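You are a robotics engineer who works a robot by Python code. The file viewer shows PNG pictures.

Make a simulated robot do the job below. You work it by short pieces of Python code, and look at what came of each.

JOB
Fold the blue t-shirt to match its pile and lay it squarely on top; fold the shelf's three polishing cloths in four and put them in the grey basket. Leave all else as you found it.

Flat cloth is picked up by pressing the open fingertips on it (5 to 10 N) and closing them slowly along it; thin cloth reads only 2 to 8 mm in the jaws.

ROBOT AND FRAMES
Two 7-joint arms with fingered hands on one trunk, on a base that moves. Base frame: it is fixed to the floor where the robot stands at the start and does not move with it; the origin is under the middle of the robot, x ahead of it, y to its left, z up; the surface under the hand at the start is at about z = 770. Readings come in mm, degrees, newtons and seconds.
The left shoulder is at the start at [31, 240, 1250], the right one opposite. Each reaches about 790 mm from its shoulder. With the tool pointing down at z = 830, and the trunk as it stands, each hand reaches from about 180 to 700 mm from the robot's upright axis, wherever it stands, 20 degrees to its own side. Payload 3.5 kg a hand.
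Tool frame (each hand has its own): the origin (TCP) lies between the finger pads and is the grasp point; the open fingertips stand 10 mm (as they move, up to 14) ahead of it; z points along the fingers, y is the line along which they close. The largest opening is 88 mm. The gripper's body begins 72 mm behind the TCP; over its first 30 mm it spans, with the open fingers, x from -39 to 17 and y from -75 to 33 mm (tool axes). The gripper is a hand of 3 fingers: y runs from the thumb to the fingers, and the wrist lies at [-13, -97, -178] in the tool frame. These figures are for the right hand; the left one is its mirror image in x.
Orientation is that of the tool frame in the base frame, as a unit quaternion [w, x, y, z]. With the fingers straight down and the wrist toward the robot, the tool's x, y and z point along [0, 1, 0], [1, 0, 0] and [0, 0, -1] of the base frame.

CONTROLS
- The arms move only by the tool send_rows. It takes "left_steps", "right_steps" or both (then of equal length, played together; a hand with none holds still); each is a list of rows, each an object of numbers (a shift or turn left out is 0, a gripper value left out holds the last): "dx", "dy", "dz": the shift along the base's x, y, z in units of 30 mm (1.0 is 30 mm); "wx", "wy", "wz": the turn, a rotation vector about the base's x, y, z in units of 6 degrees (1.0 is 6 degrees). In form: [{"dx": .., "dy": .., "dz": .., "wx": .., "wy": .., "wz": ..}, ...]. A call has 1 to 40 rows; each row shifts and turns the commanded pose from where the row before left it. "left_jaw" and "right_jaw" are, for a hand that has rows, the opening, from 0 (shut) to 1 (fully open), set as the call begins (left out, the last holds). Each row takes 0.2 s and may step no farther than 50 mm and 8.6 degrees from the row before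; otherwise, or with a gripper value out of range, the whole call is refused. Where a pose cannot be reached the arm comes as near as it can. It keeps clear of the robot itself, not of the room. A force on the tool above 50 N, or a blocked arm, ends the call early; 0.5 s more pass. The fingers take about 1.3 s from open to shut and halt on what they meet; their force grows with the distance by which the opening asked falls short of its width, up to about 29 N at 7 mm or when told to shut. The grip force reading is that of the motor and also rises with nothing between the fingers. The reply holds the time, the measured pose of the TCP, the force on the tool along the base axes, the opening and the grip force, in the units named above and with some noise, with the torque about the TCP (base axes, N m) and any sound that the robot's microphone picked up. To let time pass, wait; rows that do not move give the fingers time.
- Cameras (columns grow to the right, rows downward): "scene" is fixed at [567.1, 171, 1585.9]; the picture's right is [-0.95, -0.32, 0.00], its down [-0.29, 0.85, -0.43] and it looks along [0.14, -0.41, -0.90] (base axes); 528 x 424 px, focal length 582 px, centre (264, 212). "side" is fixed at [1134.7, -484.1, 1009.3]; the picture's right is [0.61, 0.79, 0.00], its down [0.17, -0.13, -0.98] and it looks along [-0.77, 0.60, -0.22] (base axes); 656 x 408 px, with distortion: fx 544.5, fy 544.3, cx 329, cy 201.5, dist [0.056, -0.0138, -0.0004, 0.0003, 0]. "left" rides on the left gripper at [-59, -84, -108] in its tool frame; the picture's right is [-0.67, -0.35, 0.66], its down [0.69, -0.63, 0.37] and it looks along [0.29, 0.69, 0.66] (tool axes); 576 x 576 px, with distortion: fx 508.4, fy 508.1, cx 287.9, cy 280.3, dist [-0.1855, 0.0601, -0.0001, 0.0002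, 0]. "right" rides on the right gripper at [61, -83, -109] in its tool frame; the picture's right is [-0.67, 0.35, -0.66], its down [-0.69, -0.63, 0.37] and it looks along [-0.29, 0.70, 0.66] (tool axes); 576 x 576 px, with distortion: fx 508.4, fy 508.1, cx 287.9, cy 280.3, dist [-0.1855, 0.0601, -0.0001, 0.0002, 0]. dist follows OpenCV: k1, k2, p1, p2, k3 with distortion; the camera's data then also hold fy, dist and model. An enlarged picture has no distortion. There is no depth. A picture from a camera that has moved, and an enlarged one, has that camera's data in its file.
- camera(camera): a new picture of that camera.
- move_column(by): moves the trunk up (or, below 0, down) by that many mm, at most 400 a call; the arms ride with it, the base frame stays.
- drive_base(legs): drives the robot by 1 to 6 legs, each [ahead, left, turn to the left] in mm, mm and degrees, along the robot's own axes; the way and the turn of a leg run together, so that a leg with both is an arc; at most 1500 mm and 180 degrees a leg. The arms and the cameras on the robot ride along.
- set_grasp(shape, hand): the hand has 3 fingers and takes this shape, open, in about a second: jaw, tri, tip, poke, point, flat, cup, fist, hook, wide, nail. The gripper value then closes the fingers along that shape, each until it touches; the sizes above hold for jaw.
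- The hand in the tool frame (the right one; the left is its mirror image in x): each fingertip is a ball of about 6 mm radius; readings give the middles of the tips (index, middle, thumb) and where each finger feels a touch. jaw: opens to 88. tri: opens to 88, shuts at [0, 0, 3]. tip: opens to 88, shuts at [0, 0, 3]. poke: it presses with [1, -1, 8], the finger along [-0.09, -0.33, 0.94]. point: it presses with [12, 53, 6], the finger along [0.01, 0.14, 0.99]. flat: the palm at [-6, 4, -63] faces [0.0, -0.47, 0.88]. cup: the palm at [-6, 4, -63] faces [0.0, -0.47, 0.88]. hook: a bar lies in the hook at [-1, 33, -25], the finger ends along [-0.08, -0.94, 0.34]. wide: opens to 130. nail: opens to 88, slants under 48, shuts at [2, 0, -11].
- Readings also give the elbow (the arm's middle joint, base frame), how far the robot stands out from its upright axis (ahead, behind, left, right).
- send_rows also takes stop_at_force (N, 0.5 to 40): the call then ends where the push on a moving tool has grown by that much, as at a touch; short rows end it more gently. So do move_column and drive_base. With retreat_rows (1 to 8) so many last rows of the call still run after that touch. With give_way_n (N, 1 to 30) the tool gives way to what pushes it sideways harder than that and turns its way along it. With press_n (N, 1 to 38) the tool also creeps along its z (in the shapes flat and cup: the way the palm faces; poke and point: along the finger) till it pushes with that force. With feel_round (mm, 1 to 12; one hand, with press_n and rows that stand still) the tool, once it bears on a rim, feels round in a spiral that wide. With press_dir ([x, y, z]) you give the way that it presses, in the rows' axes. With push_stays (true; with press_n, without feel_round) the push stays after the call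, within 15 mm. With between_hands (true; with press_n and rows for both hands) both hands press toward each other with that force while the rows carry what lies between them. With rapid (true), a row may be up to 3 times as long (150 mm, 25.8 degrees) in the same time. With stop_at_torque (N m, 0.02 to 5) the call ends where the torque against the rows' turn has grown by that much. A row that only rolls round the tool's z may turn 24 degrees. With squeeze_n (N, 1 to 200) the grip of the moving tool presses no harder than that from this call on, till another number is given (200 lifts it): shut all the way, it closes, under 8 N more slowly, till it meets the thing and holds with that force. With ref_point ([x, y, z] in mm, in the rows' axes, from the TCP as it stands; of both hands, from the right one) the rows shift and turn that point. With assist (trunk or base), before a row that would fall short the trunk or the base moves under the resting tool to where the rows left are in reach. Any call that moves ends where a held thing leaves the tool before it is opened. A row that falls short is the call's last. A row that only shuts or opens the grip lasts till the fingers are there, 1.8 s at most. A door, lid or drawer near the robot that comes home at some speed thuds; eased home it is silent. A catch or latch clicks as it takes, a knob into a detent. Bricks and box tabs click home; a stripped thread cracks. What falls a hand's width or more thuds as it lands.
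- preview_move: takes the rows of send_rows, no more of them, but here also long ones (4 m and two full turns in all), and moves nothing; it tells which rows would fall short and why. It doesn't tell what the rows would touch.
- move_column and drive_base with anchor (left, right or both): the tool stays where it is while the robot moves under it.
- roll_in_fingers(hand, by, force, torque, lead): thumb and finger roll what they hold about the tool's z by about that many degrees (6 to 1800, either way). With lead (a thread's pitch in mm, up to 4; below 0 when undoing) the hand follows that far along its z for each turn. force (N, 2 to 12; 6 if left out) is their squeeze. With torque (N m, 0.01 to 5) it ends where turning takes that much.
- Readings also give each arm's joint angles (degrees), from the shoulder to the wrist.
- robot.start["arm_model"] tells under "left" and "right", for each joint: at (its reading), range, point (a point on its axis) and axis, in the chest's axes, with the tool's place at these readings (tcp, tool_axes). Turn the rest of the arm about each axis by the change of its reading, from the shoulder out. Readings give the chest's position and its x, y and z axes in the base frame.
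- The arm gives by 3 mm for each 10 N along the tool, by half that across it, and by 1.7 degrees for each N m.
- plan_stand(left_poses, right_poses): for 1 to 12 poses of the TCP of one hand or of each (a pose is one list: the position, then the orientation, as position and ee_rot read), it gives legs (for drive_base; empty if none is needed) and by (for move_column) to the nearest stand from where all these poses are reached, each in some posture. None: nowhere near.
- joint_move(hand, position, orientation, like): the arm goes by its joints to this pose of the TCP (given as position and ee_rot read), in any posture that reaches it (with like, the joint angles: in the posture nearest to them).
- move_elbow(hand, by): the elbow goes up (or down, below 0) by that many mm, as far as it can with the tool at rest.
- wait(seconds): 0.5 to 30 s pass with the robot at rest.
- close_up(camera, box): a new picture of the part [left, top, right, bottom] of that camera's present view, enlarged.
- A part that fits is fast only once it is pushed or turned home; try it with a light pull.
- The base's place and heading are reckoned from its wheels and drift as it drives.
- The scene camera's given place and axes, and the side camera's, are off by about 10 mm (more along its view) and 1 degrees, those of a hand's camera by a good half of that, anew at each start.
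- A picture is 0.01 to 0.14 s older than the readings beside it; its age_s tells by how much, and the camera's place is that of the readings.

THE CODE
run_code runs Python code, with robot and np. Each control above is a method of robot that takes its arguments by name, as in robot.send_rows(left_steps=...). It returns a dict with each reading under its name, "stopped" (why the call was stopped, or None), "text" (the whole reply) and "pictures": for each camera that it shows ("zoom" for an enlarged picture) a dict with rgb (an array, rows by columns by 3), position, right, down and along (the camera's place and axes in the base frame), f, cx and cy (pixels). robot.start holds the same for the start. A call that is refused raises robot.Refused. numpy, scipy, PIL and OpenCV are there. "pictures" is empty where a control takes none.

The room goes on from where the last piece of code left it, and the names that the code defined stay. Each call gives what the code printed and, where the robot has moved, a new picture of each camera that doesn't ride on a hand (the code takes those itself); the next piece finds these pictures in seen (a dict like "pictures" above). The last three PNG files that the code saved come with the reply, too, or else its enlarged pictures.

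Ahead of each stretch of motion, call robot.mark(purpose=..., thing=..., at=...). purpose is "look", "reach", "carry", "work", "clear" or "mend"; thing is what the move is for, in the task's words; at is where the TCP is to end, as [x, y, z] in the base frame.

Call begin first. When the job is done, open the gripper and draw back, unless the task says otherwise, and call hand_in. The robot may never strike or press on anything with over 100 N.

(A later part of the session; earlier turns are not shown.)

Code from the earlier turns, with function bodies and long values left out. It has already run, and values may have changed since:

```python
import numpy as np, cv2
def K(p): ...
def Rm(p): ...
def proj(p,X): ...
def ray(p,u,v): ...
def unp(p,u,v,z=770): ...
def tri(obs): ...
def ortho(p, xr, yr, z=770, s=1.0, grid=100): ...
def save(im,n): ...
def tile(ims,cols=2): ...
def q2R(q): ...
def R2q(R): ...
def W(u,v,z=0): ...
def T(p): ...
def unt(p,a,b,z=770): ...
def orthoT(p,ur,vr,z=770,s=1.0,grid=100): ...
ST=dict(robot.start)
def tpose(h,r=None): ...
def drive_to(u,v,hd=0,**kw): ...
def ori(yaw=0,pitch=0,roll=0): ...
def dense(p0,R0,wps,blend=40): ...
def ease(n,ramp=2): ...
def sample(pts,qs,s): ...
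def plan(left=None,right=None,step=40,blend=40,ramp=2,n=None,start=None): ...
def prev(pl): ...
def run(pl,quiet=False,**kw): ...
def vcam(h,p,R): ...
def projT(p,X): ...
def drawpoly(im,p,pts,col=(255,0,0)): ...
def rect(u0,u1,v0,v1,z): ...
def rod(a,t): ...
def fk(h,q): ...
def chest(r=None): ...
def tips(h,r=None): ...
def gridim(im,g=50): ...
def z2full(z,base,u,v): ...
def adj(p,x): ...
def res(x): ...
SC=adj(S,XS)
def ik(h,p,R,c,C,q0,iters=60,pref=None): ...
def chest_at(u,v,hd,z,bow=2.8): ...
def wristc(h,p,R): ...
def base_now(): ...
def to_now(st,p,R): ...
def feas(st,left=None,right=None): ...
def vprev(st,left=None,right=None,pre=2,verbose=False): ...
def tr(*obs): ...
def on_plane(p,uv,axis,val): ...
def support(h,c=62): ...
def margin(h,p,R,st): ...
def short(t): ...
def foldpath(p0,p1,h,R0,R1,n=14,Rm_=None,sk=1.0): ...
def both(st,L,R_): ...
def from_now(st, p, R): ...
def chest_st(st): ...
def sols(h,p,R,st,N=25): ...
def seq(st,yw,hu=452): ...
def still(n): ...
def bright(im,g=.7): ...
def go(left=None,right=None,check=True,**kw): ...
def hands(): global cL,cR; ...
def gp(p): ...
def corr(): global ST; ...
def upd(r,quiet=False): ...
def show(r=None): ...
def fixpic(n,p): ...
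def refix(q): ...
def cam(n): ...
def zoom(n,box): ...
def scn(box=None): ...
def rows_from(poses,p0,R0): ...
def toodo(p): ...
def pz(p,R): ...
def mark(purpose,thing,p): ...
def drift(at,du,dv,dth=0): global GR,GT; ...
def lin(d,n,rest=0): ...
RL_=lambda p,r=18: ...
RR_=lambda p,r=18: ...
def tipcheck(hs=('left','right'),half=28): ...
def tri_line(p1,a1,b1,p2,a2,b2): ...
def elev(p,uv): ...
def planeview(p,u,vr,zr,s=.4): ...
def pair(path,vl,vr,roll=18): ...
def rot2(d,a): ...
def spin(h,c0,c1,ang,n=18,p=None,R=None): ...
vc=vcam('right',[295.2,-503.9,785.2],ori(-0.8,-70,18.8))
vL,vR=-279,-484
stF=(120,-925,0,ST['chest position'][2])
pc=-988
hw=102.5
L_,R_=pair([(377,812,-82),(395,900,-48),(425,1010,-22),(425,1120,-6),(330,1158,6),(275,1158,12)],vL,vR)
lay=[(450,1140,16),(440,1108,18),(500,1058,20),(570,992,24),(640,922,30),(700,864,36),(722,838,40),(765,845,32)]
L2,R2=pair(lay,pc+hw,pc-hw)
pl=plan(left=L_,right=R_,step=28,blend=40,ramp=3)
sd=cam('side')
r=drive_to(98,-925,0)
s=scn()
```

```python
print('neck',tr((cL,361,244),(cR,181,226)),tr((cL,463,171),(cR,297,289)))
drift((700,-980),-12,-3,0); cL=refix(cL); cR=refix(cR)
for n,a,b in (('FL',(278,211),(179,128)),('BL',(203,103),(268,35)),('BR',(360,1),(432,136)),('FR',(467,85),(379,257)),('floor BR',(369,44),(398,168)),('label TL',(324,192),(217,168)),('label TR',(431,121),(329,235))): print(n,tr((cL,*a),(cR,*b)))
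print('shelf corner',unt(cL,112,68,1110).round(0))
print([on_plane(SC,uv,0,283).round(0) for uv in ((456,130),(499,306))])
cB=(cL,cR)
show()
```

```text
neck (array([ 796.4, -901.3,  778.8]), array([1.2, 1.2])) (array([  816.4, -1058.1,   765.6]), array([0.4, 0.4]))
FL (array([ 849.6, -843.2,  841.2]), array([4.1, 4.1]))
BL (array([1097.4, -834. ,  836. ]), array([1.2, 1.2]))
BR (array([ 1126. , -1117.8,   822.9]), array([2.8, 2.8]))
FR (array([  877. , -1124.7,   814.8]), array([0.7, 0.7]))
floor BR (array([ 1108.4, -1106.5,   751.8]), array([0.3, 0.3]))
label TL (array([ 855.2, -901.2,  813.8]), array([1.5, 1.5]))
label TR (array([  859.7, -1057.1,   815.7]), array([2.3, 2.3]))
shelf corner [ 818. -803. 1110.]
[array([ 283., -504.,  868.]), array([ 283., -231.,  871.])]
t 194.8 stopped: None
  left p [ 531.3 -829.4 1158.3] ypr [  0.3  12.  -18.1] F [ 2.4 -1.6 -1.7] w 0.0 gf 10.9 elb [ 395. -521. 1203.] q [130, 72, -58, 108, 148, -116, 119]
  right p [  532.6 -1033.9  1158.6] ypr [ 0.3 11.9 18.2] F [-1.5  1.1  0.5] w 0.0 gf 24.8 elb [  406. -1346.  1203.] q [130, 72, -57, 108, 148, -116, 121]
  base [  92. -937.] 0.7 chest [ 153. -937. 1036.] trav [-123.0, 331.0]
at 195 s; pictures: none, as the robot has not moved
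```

```python
print('edge',unt(cL,569,574).round(0))
pc=-993
lay=[(440,1150,16,0),(430,1100,18,0),(455,1084,19,0),(500,1052,21,0),(570,990,25,1)]
L2,R2=pair(lay,pc+hw,pc-hw)
pl=plan(left=L2,right=R2,step=22,blend=12,ramp=3); r=prev(pl)
if 'every row' in r['text']:
    mark('carry','blue t-shirt',[712,pc,838])
    run(pl); hands(); s=scn([120,0,360,60]); save(bright(s['rgb']),'z.png')
    save(np.hstack([orthoT(c,(350,850),(-1200,-750),z=812,s=.7,grid=50) for c in (cL,cR)]),'o.png')
```

```text
edge [ 392. -893.  770.]
19 rows: every row is in reach
left fingertips at the last pose, as now bent (base frame): [[874.0, -600.0, 988.0], [866.0, -588.0, 982.0], [858.0, -600.0, 991.0]]
right fingertips at the last pose, as now bent (base frame): [[948.0, -778.0, 988.0], [953.0, -792.0, 983.0], [938.0, -787.0, 992.0]]
t 202.2 stopped: None
  left p [ 570.  -890.   989.7] ypr [  0.   24.7 -18.1] F [ 1.7 -0.7 -1.1] w 0.0 gf 11.5 elb [ 460. -554. 1127.] q [111, 60, -64, 111, 129, -99, 117]
  right p [  570.  -1095.7   989.6] ypr [-0.1 25.  18.1] F [-2.5  0.8  1.7] w 0.0 gf 24.7 elb [  394. -1399.  1127.] q [106, 81, -63, 116, 135, -96, 101]
  base [  92. -937.] 0.7 chest [ 154. -938. 1036.] trav [-123.0, 331.0]
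at 203 s; pictures: scene, side, h.png, z.png, o.png
```

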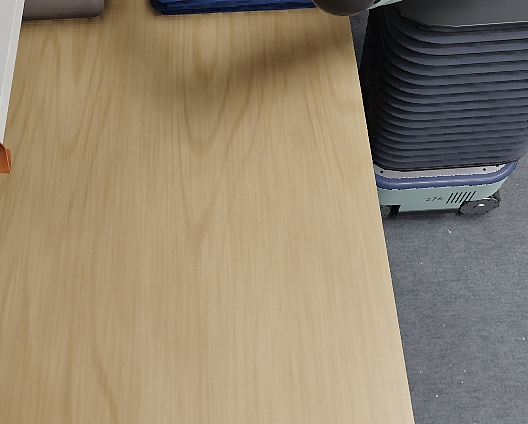

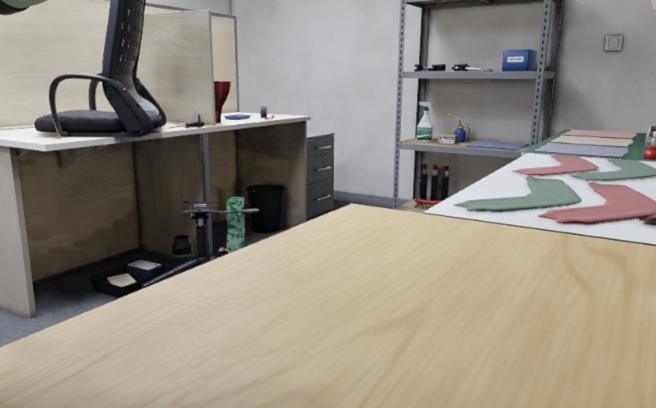

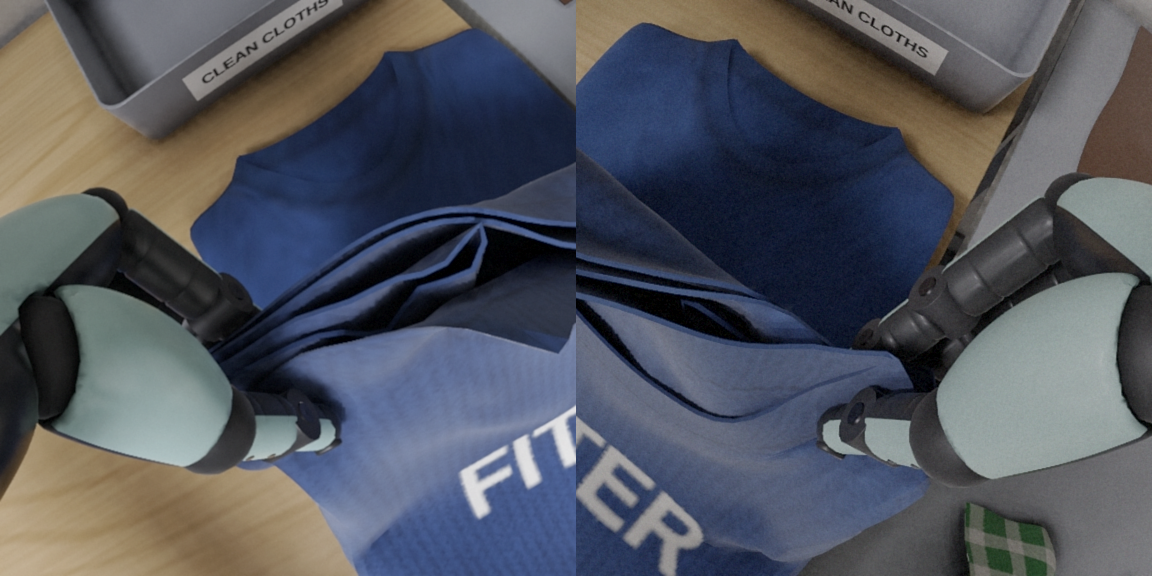

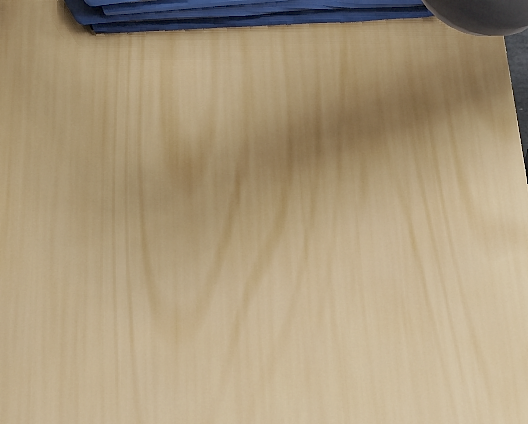

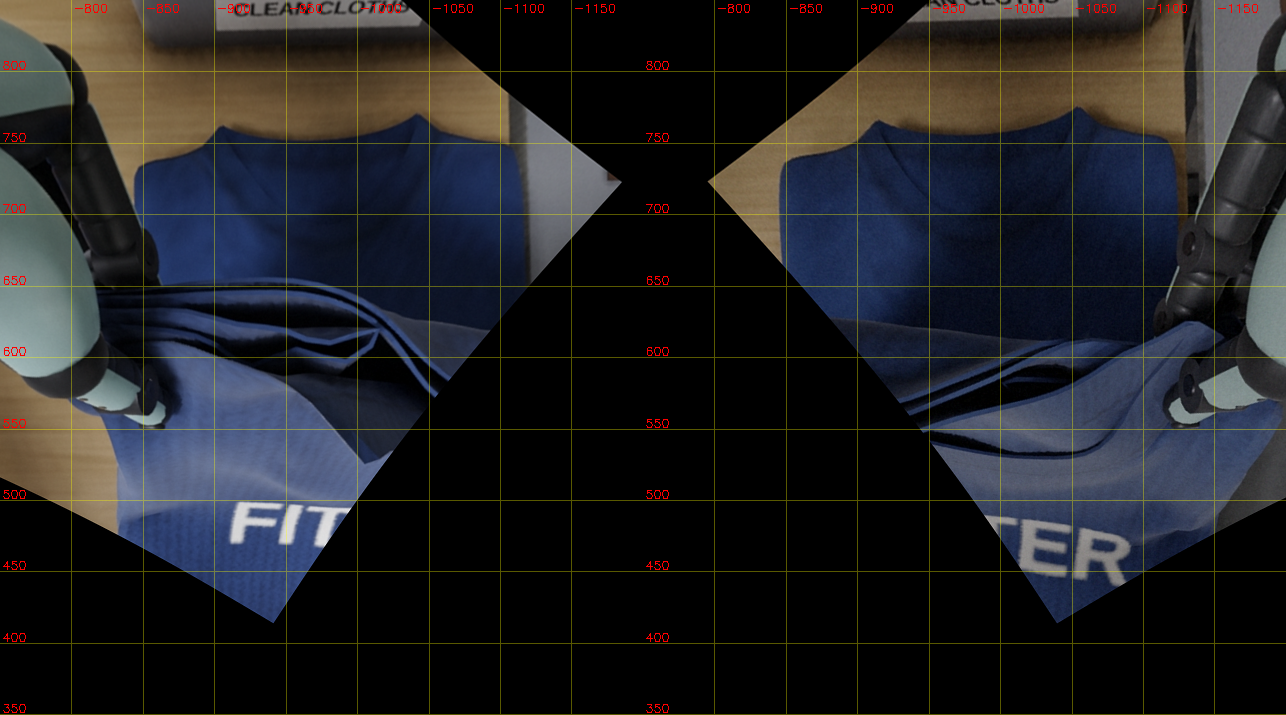

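```python
lay=[(645,940,30,3),(695,885,35,5),(708,858,38,6)]
L2,R2=pair(lay,pc+hw,pc-hw)
pl=plan(left=L2,right=R2,step=18,blend=15,ramp=2); r=prev(pl)
if 'every row' in r['text']:
    run(pl); hands(); s=scn([120,0,360,60]); save(bright(s['rgb']),'z.png')
    save(np.hstack([orthoT(c,(350,850),(-1200,-750),z=820,s=.7,grid=50) for c in (cL,cR)]),'o.png')
```

```text
13 rows: every row is in reach
left fingertips at the last pose, as now bent (base frame): [[998.0, -541.0, 856.0], [989.0, -530.0, 851.0], [984.0, -541.0, 863.0]]
right fingertips at the last pose, as now bent (base frame): [[1073.0, -719.0, 857.0], [1076.0, -733.0, 852.0], [1064.0, -728.0, 863.0]]
t 206.3 stopped: None
  left p [ 708.  -883.9  858.1] ypr [  0.1  38.3 -17.6] F [ 1.5 -2.4 -0.2] w 0.0 gf 11.4 elb [ 505. -638. 1033.] q [98, 38, -65, 62, 126, -102, 87]
  right p [  708.5 -1089.1   858.1] ypr [ 0.1 37.7 17.8] F [-3.5 -0.6  1.5] w 0.0 gf 24.7 elb [  484. -1308.  1046.] q [96, 54, -69, 70, 131, -98, 78]
  base [  92. -937.] 0.7 chest [ 154. -938. 1036.] trav [-123.0, 331.0]
at 207 s; pictures: scene, side, h.png, z.png, o.png
```

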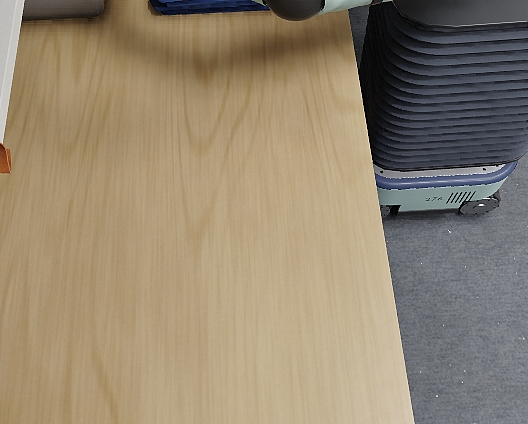

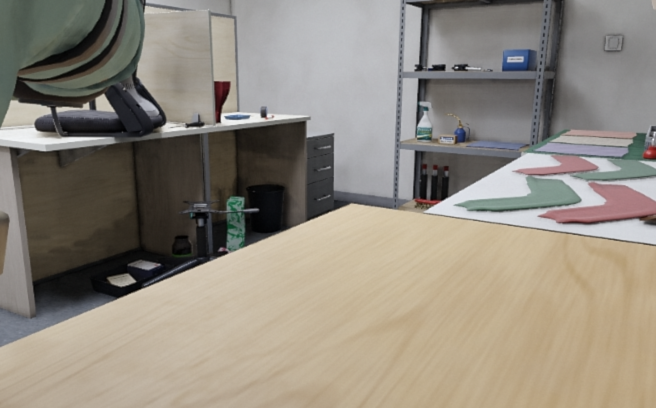

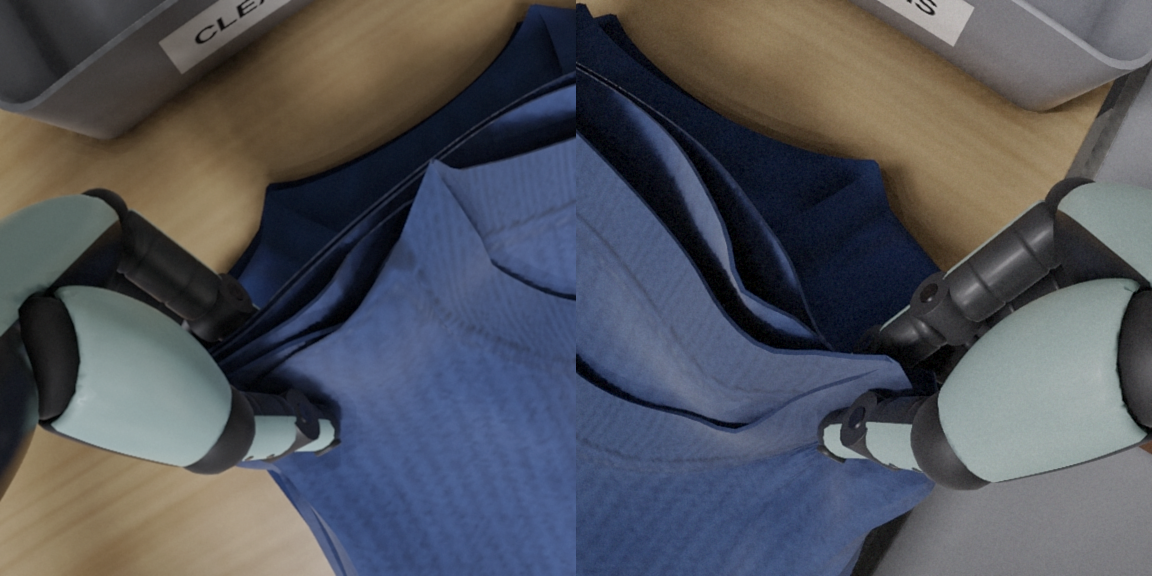

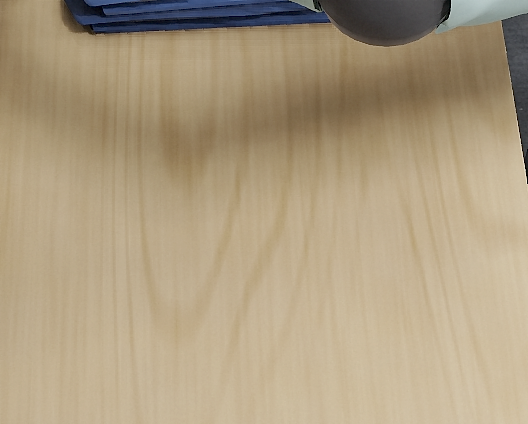

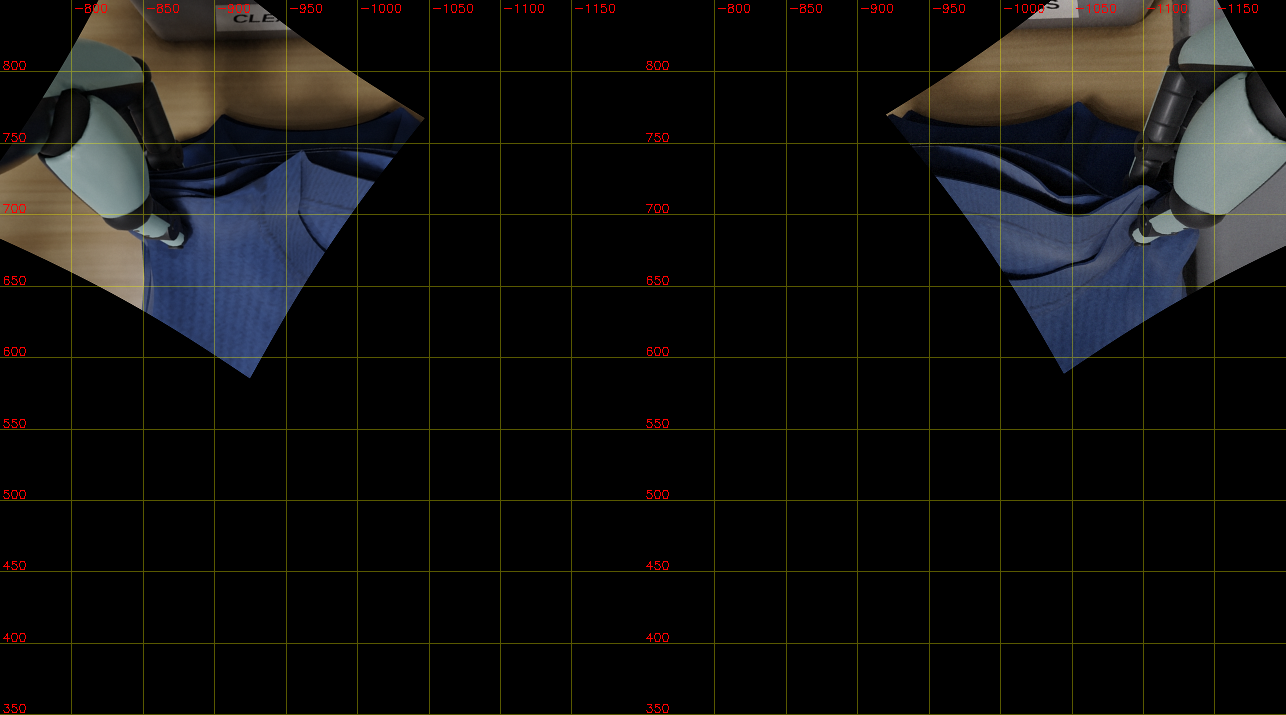

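```python
vl,vr=-883,-1089
L2=[([713,vl,845],RL_(40)),([717,vl,832],RL_(42))]; R2=[([716,vr,845],RR_(40)),([722,vr,832],RR_(42))]
pl=plan(left=L2,right=R2,step=12,blend=5)
run(pl,quiet=True)
pth=[(0,832,42,0),(2,833,42,1),(6,834,41,3),(13,835,39,8),(23,837,36,15),(34,840,31,24),(43,848,24,33),(45,862,16,40),(36,882,8,44),(15,905,2,46),(-20,925,0,46)]
L_=[([717+u,vl+d,z],RL_(p)) for u,z,p,d in pth]; R_=[([722+u,vr-d,z],RR_(p)) for u,z,p,d in pth]
mark('clear','blue t-shirt',L_[-1][0])
r=go(L_,R_,left_jaw=0.36,right_jaw=0.36,squeeze_n=200)
if r:
    hands(); s=scn([120,0,360,60]); save(bright(s['rgb']),'z.png')
    save(np.hstack([orthoT(c,(350,850),(-1200,-750),z=820,s=.7,grid=50) for c in (cL,cR)]),'o.png')
```

```text
t 214.4 stopped: None
  left p [ 696.8 -836.9  925.1] ypr [ -0.1   0.1 -18.2] F [-0.6 -3.2 -0.7] w 32.1 gf 0.0 elb [ 453. -523. 1055.] q [94, 62, -60, 107, 89, -80, 98]
  right p [  701.5 -1135.9   924.5] ypr [ 0.2  0.1 17.9] F [-1.7  0.3  1.6] w 32.2 gf 0.0 elb [  400. -1408.  1075.] q [90, 79, -62, 108, 94, -68, 82]
  base [  92. -937.] 0.7 chest [ 154. -938. 1036.] trav [-123.0, 331.0]
at 214 s; pictures: scene, side, h.png, z.png, o.png
```

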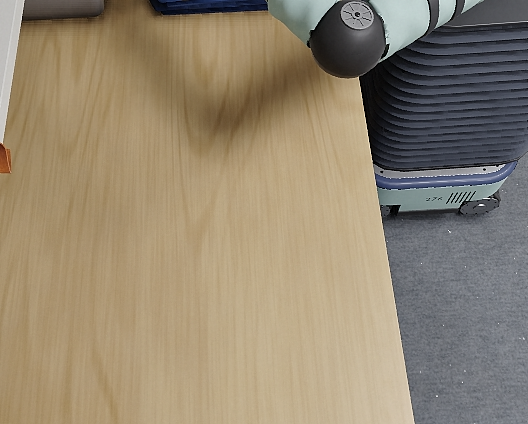

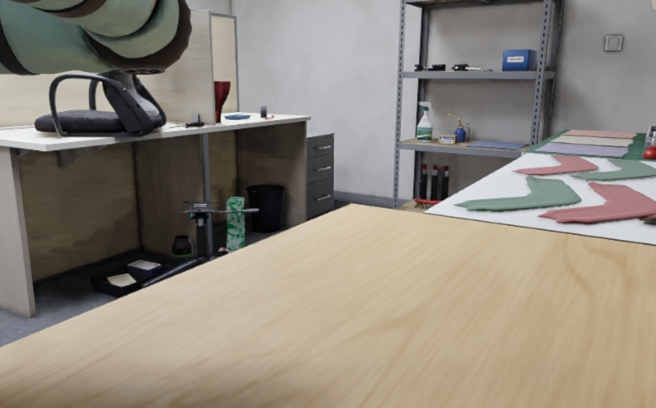

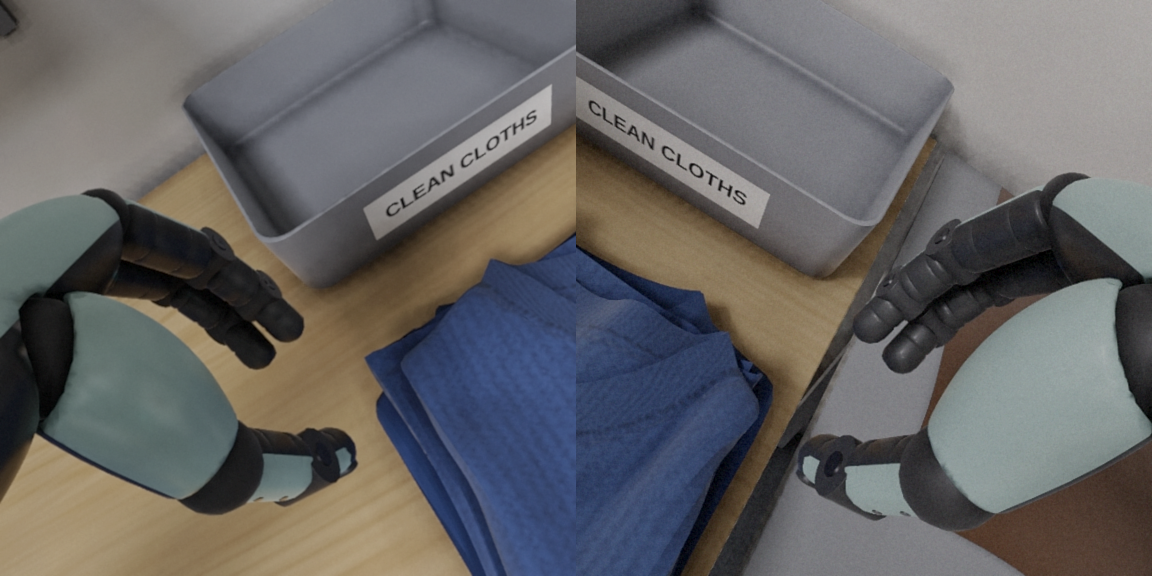

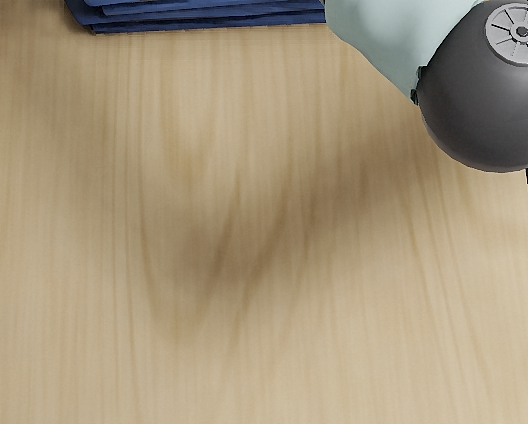

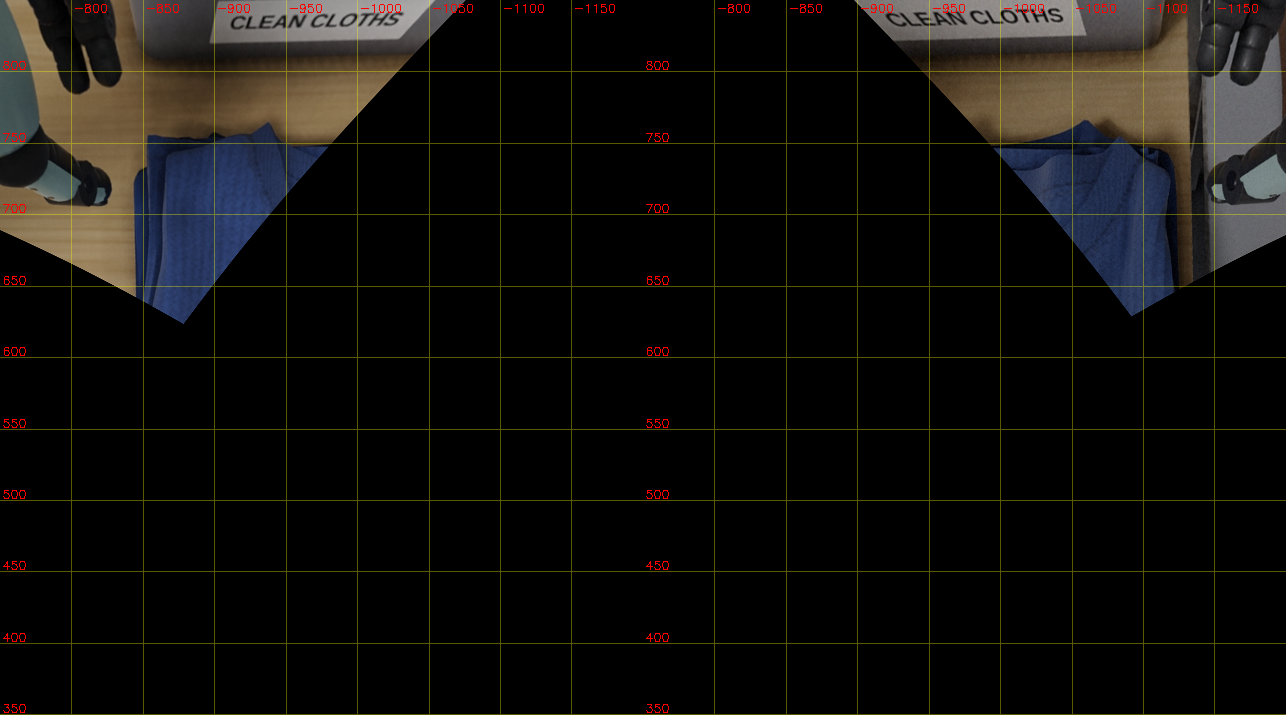

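```python
pl=plan(left=[([505,-850,1075],ori(-8,16,-14))],right=[([505,-1115,1075],ori(8,16,14))],step=42); r=prev(pl)
if 'every row' in r['text']:
    mark('clear','blue t-shirt',[505,-850,1075])
    run(pl); hands(); s=scn([120,0,360,60]); save(bright(s['rgb']),'z.png')
    save(np.hstack([orthoT(c,(350,850),(-1200,-750),z=818,s=.7,grid=50) for c in (cL,cR)]),'o.png')
```

```text
8 rows: every row is in reach
left fingertips at the last pose, as now bent (base frame): [[817.0, -584.0, 1067.0], [812.0, -571.0, 1064.0], [773.0, -590.0, 1078.0]]
right fingertips at the last pose, as now bent (base frame): [[914.0, -811.0, 1067.0], [920.0, -823.0, 1064.0], [879.0, -838.0, 1078.0]]
t 217.1 stopped: None
  left p [ 506.1 -849.8 1074.9] ypr [ -7.8  16.  -13.8] F [ 1.5 -0.3 -0.1] w 32.1 gf 0.0 elb [ 407. -520. 1183.] q [124, 71, -61, 120, 143, -105, 113]
  right p [  506.8 -1114.5  1075. ] ypr [ 7.9 16.  14.1] F [-1.   1.7  1. ] w 32.1 gf 0.1 elb [  347. -1416.  1162.] q [118, 90, -58, 123, 148, -105, 99]
  base [  92. -937.] 0.7 chest [ 153. -938. 1036.] trav [-123.0, 331.0]
at 217 s; pictures: scene, side, h.png, z.png, o.png
```

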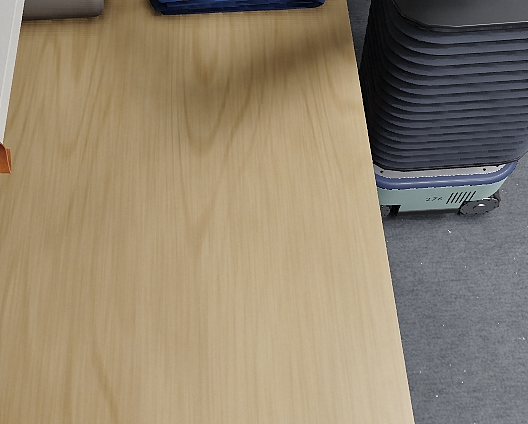

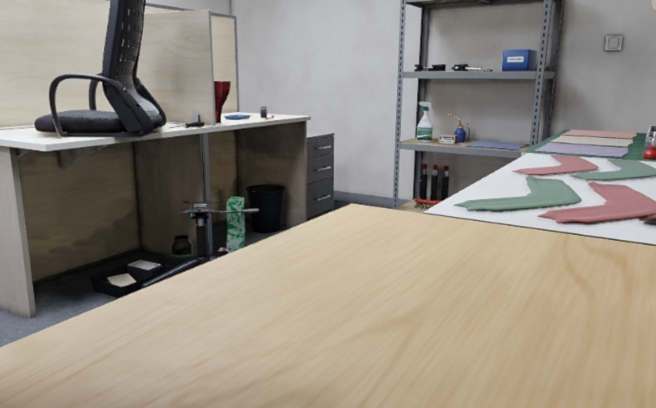

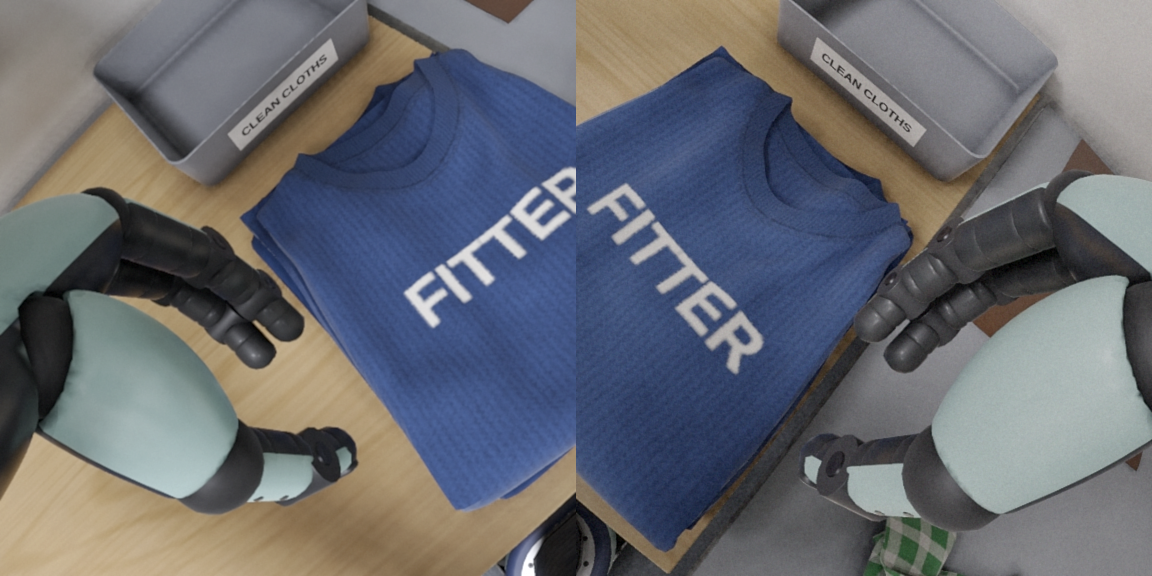

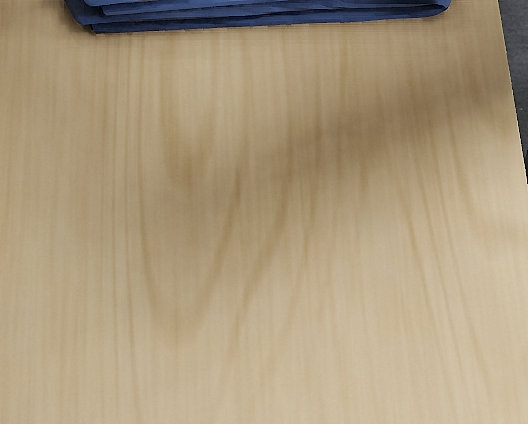

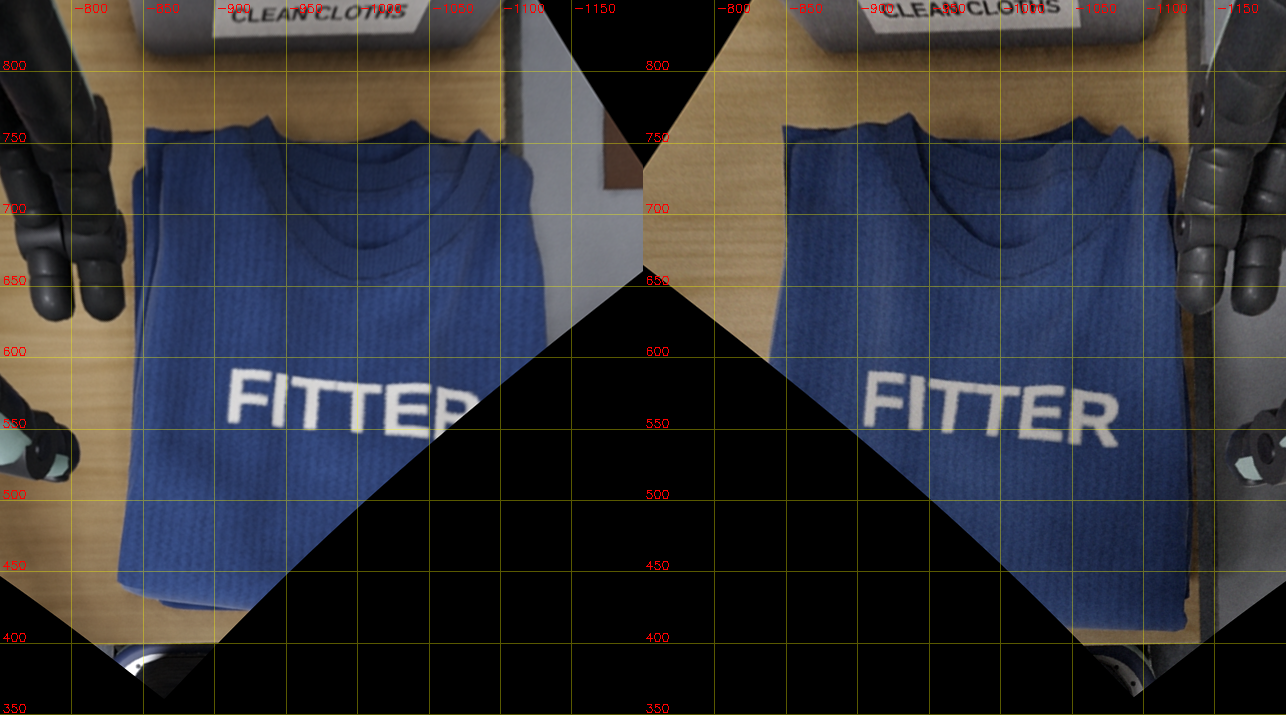

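```python
cPile=(cL,cR)
mark('reach','polishing cloths',[620,-500,1290])
r=upd(robot.move_column(by=205))
```

```text
t 220.2 stopped: None
  left p [ 506.7 -850.4 1277.9] ypr [ -7.8  16.4 -13.7] F [ 1.7 -1.7  0.9] w 32.1 gf 0.0 elb [ 342. -536. 1418.] q [112, 65, -75, 108, 135, -93, 96]
  right p [  507.8 -1114.1  1279. ] ypr [ 8.1 15.8 14.2] F [-2.2  0.9  2.3] w 32.1 gf 0.1 elb [  305. -1399.  1385.] q [101, 79, -64, 111, 138, -98, 88]
  base [  92. -937.] 0.7 chest [  80. -939. 1254.] trav [-328.0, 126.0]
at 220 s; pictures: scene, side
```

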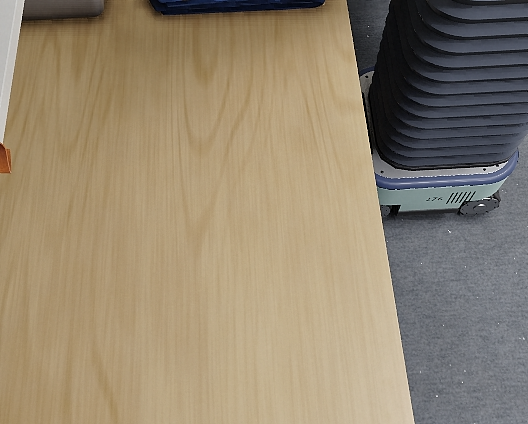

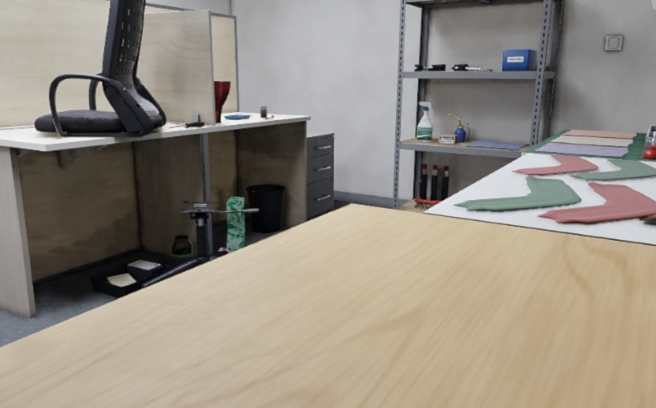

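```python
r=drive_to(195,-520,0)
pl=plan(left=[([715,-400,1330],ori(-8,-2,-14))],right=[([715,-680,1330],ori(8,-2,14))],step=42); r=prev(pl)
if 'every row' in r['text']:
    run(pl); hands()
    save(np.vstack([orthoT(c,(800,1150),(-850,50),z=1115,s=.7,grid=50) for c in (cL,cR)]),'o.png')
```

```text
t 223.1 stopped: None
  left p [ 607.5 -443.9 1280.2] ypr [ -8.3  16.2 -13.5] F [-0.2 -0.2 -1.3] w 32.1 gf 0.1 elb [ 446. -125. 1419.] q [113, 65, -74, 108, 135, -93, 96]
  right p [ 605.6 -708.3 1280. ] ypr [ 7.6 15.8 14.3] F [-1.2 -0.2  1.6] w 32.1 gf 0.1 elb [ 403. -987. 1385.] q [101, 79, -64, 111, 138, -99, 88]
  base [ 196. -523.] 0.1 chest [ 180. -528. 1254.] trav [-329.0, 126.0]
6 rows: every row is in reach
left fingertips at the last pose, as now bent (base frame): [[835.0, -84.0, 1329.0], [832.0, -70.0, 1325.0], [791.0, -90.0, 1326.0]]
right fingertips at the last pose, as now bent (base frame): [[937.0, -326.0, 1329.0], [944.0, -337.0, 1326.0], [901.0, -353.0, 1327.0]]
t 224.7 stopped: None
  left p [ 716.4 -396.7 1329.4] ypr [ -8.1  -2.1 -14.2] F [-0.  -1.2 -0.8] w 32.1 gf 0.1 elb [ 450. -115. 1401.] q [107, 66, -68, 94, 118, -85, 78]
  right p [ 715.9 -676.4 1329.9] ypr [ 7.9 -1.8 14. ] F [-1.1  1.3  2. ] w 32.1 gf 0.1 elb [ 451. -947. 1382.] q [101, 67, -60, 95, 119, -91, 78]
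  base [ 196. -523.] 0.1 chest [ 182. -525. 1254.] trav [-329.0, 126.0]
at 225 s; pictures: scene, side, h.png, o.png
```

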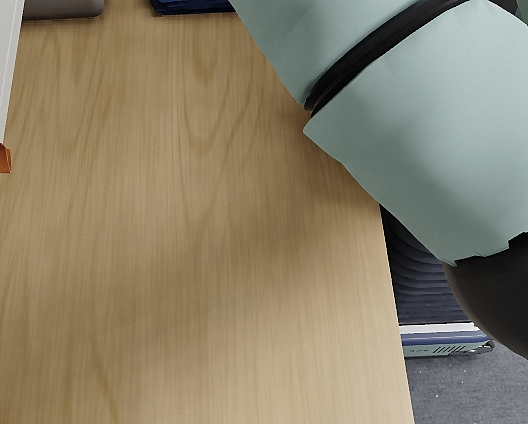

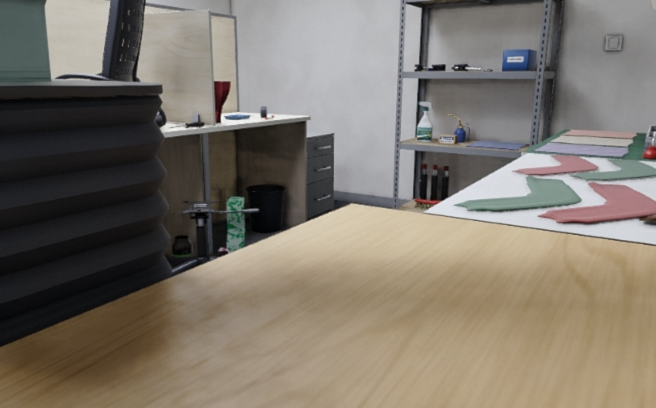

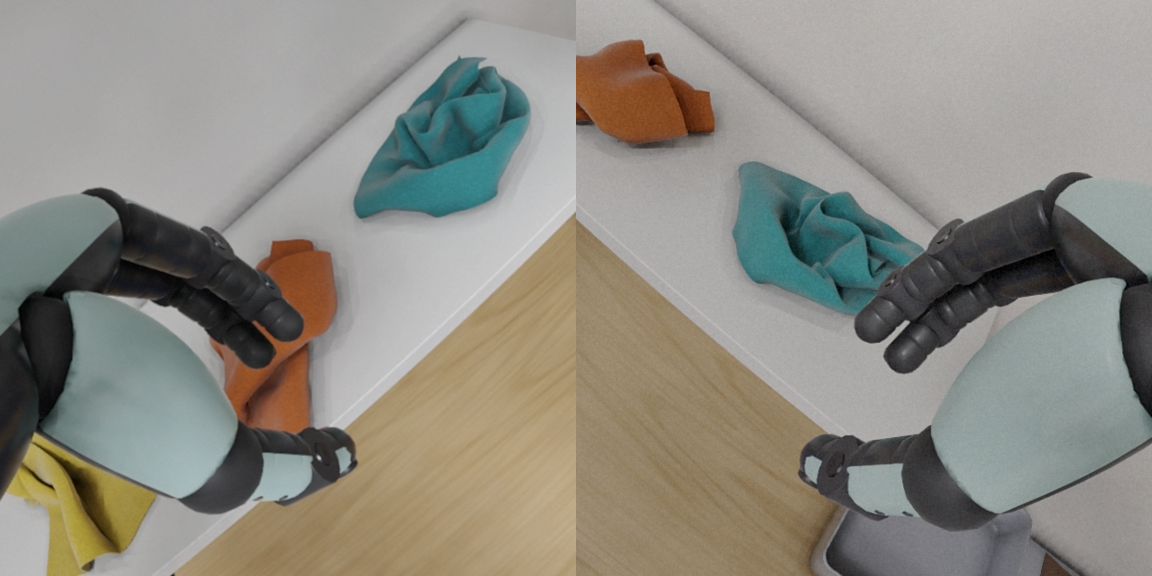

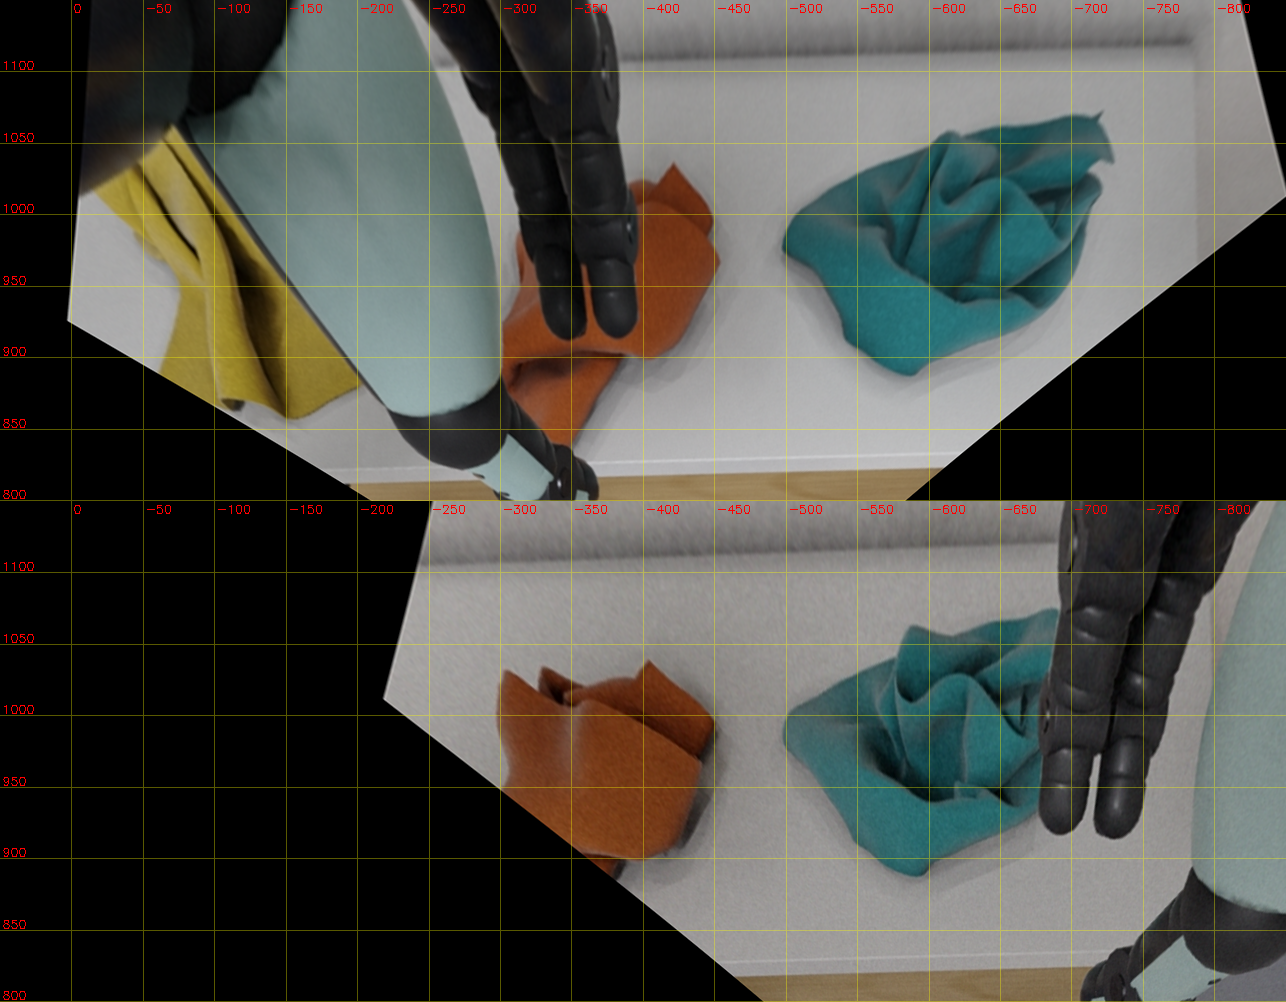

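```python
drift((196,-523),0,0,-1.7)
hands()
zt=[zoom('left',[345,40,545,240]),zoom('right',[150,140,350,340]),zoom('right',[0,20,150,170])]
save(tile([bright(x['rgb'],.8) for x in zt],3),'z.png')
z=scn([0,130,50,180]); 
zy=zoom('left',[0,420,160,576])
save(tile([bright(z['rgb']),bright(zy['rgb'])]),'z2.png')
for uv in [(576,197),(340,417),(165,565)]: print('shelf top edge',[unt(cL,*uv,zz).round(0) for zz in (1105,1110)])
print('wall',unt(cL,467,18,1108).round(0),unt(cL,225,232,1108).round(0))
```

```text
shelf top edge [array([ 834., -647., 1105.]), array([ 831., -644., 1110.])]
shelf top edge [array([ 837., -389., 1105.]), array([ 834., -390., 1110.])]
shelf top edge [array([ 837., -201., 1105.]), array([ 834., -205., 1110.])]
wall [1123. -819. 1108.] [1118. -415. 1108.]
at 225 s; pictures: h.png, z.png, z2.png
```

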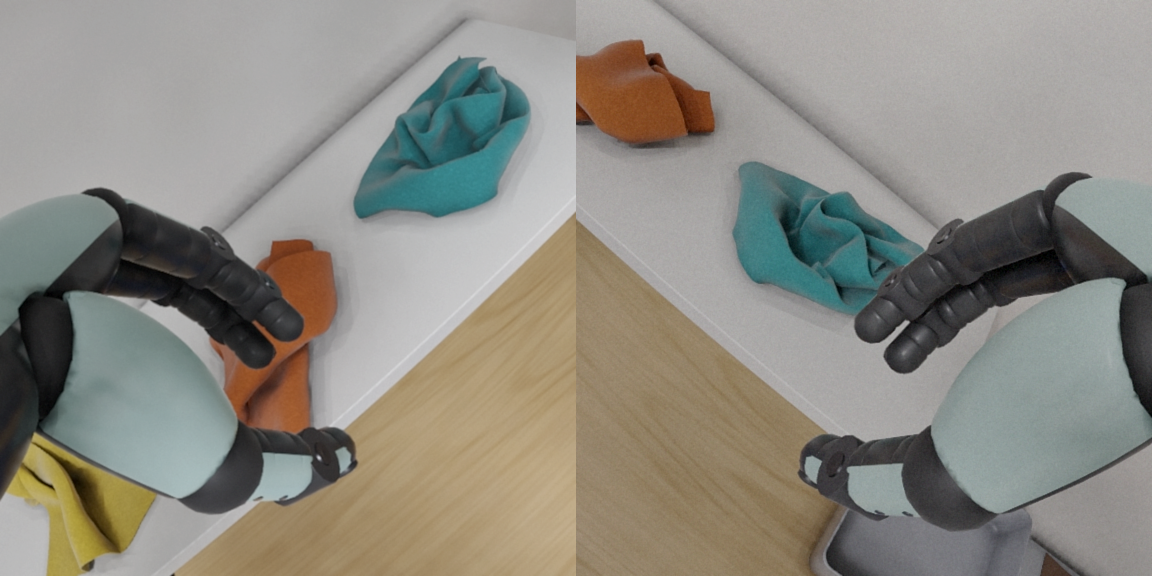

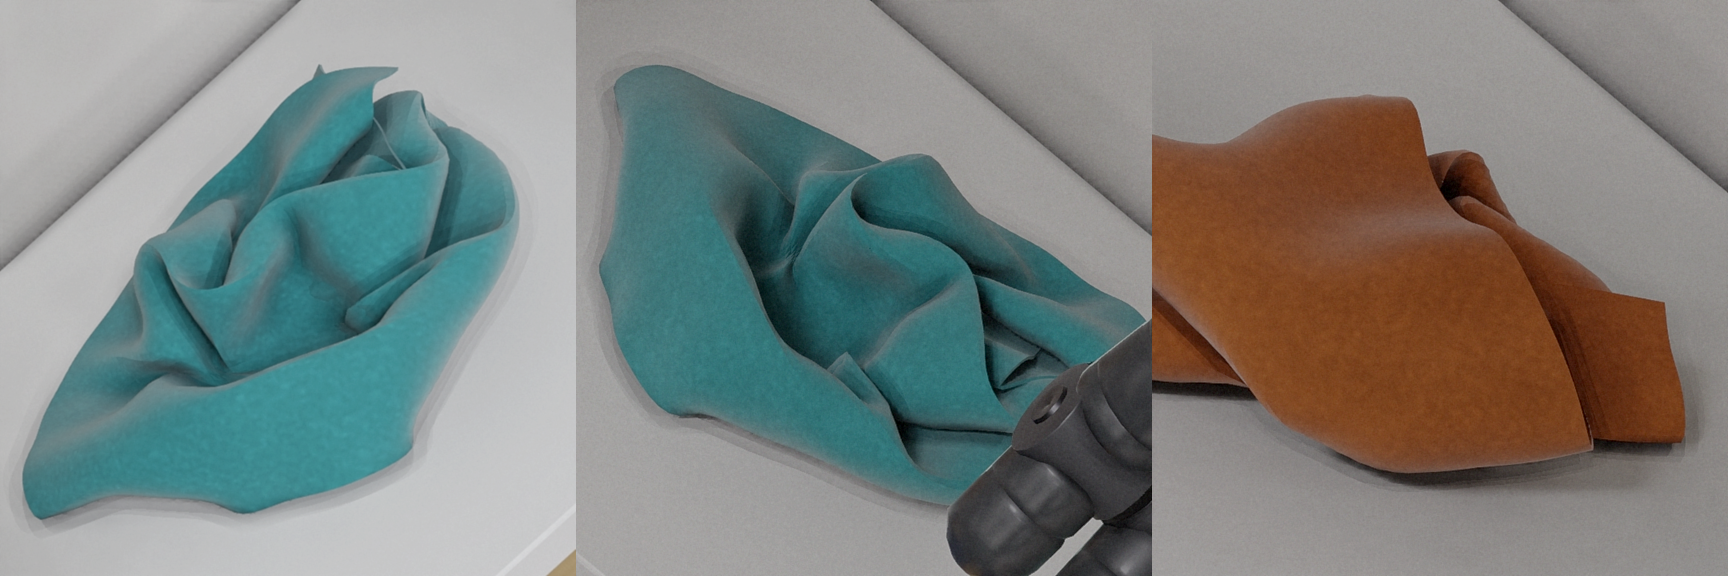

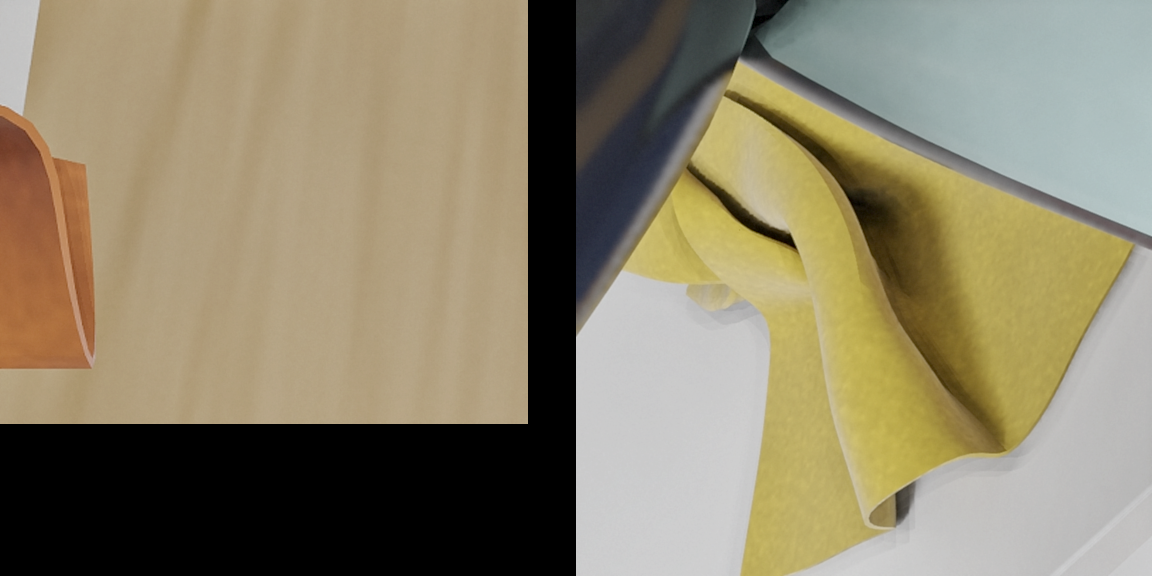

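```python
def crop(p,uv,r=14,k=8):
    x,y=int(uv[0]),int(uv[1]); im=cv2.copyMakeBorder(p['rgb'],r,r,r,r,cv2.BORDER_CONSTANT)[y:y+2*r+1,x:x+2*r+1]
    im=cv2.resize(bright(im),None,fx=k,fy=k,interpolation=cv2.INTER_CUBIC); c=(np.array(uv)-[x,y]+r+.5)*k
    cv2.circle(im,(int(c[0]),int(c[1])),3,(255,0,0),1); return im
def subpix(p,uv,w=3):
    g=cv2.cvtColor(p['rgb'],cv2.COLOR_RGB2GRAY); return cv2.cornerSubPix(g,np.array([[uv]],np.float32),(w,w),(-1,-1),(3,40,.01))[0,0]
views=[('left',cB[0],dict(TL=(324,192),TR=(431,121),BL=(331,205),BR=(431,140))),('right',cB[1],dict(TL=(217,168),BL=(213,183),TR=(329,235),BR=(319,249))),
 ('left',cPile[0],dict(TL=(227,134),TR=(331,38),BL=(241,151),BR=(338,59))),('right',cPile[1],dict(TL=(238,37),BL=(235,62),TR=(350,130),BR=(338,147)))]
ims=[]
for h,p,d in views:
    for k in d: d[k]=subpix(p,d[k]); ims.append(crop(p,d[k]))
save(tile(ims,8),'z.png')
# fingertips in own camera
ims=[]
for h,p in (('left',cL),('right',cR)):
    z=zoom(h,[200,270,400,510] if h=='left' else [200,270,400,510]); im=bright(z['rgb'],.55).copy()
    for X,q in zip(tips(h),projT(z,tips(h))):
        rr=6*z['f']/np.linalg.norm(X-T(z['position'])); cv2.circle(im,(int(q[0]),int(q[1])),int(rr),(255,0,0),1)
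    ims.append(im); globals()['zf_'+h]=z; print(projT(z,tips(h)).round(0))
save(tile(ims),'z2.png')
```

```text
[[257.  99.]
 [193. 166.]
 [368. 395.]]
[[270. 121.]
 [343. 190.]
 [169. 424.]]
at 225 s; pictures: z.png, z2.png
```

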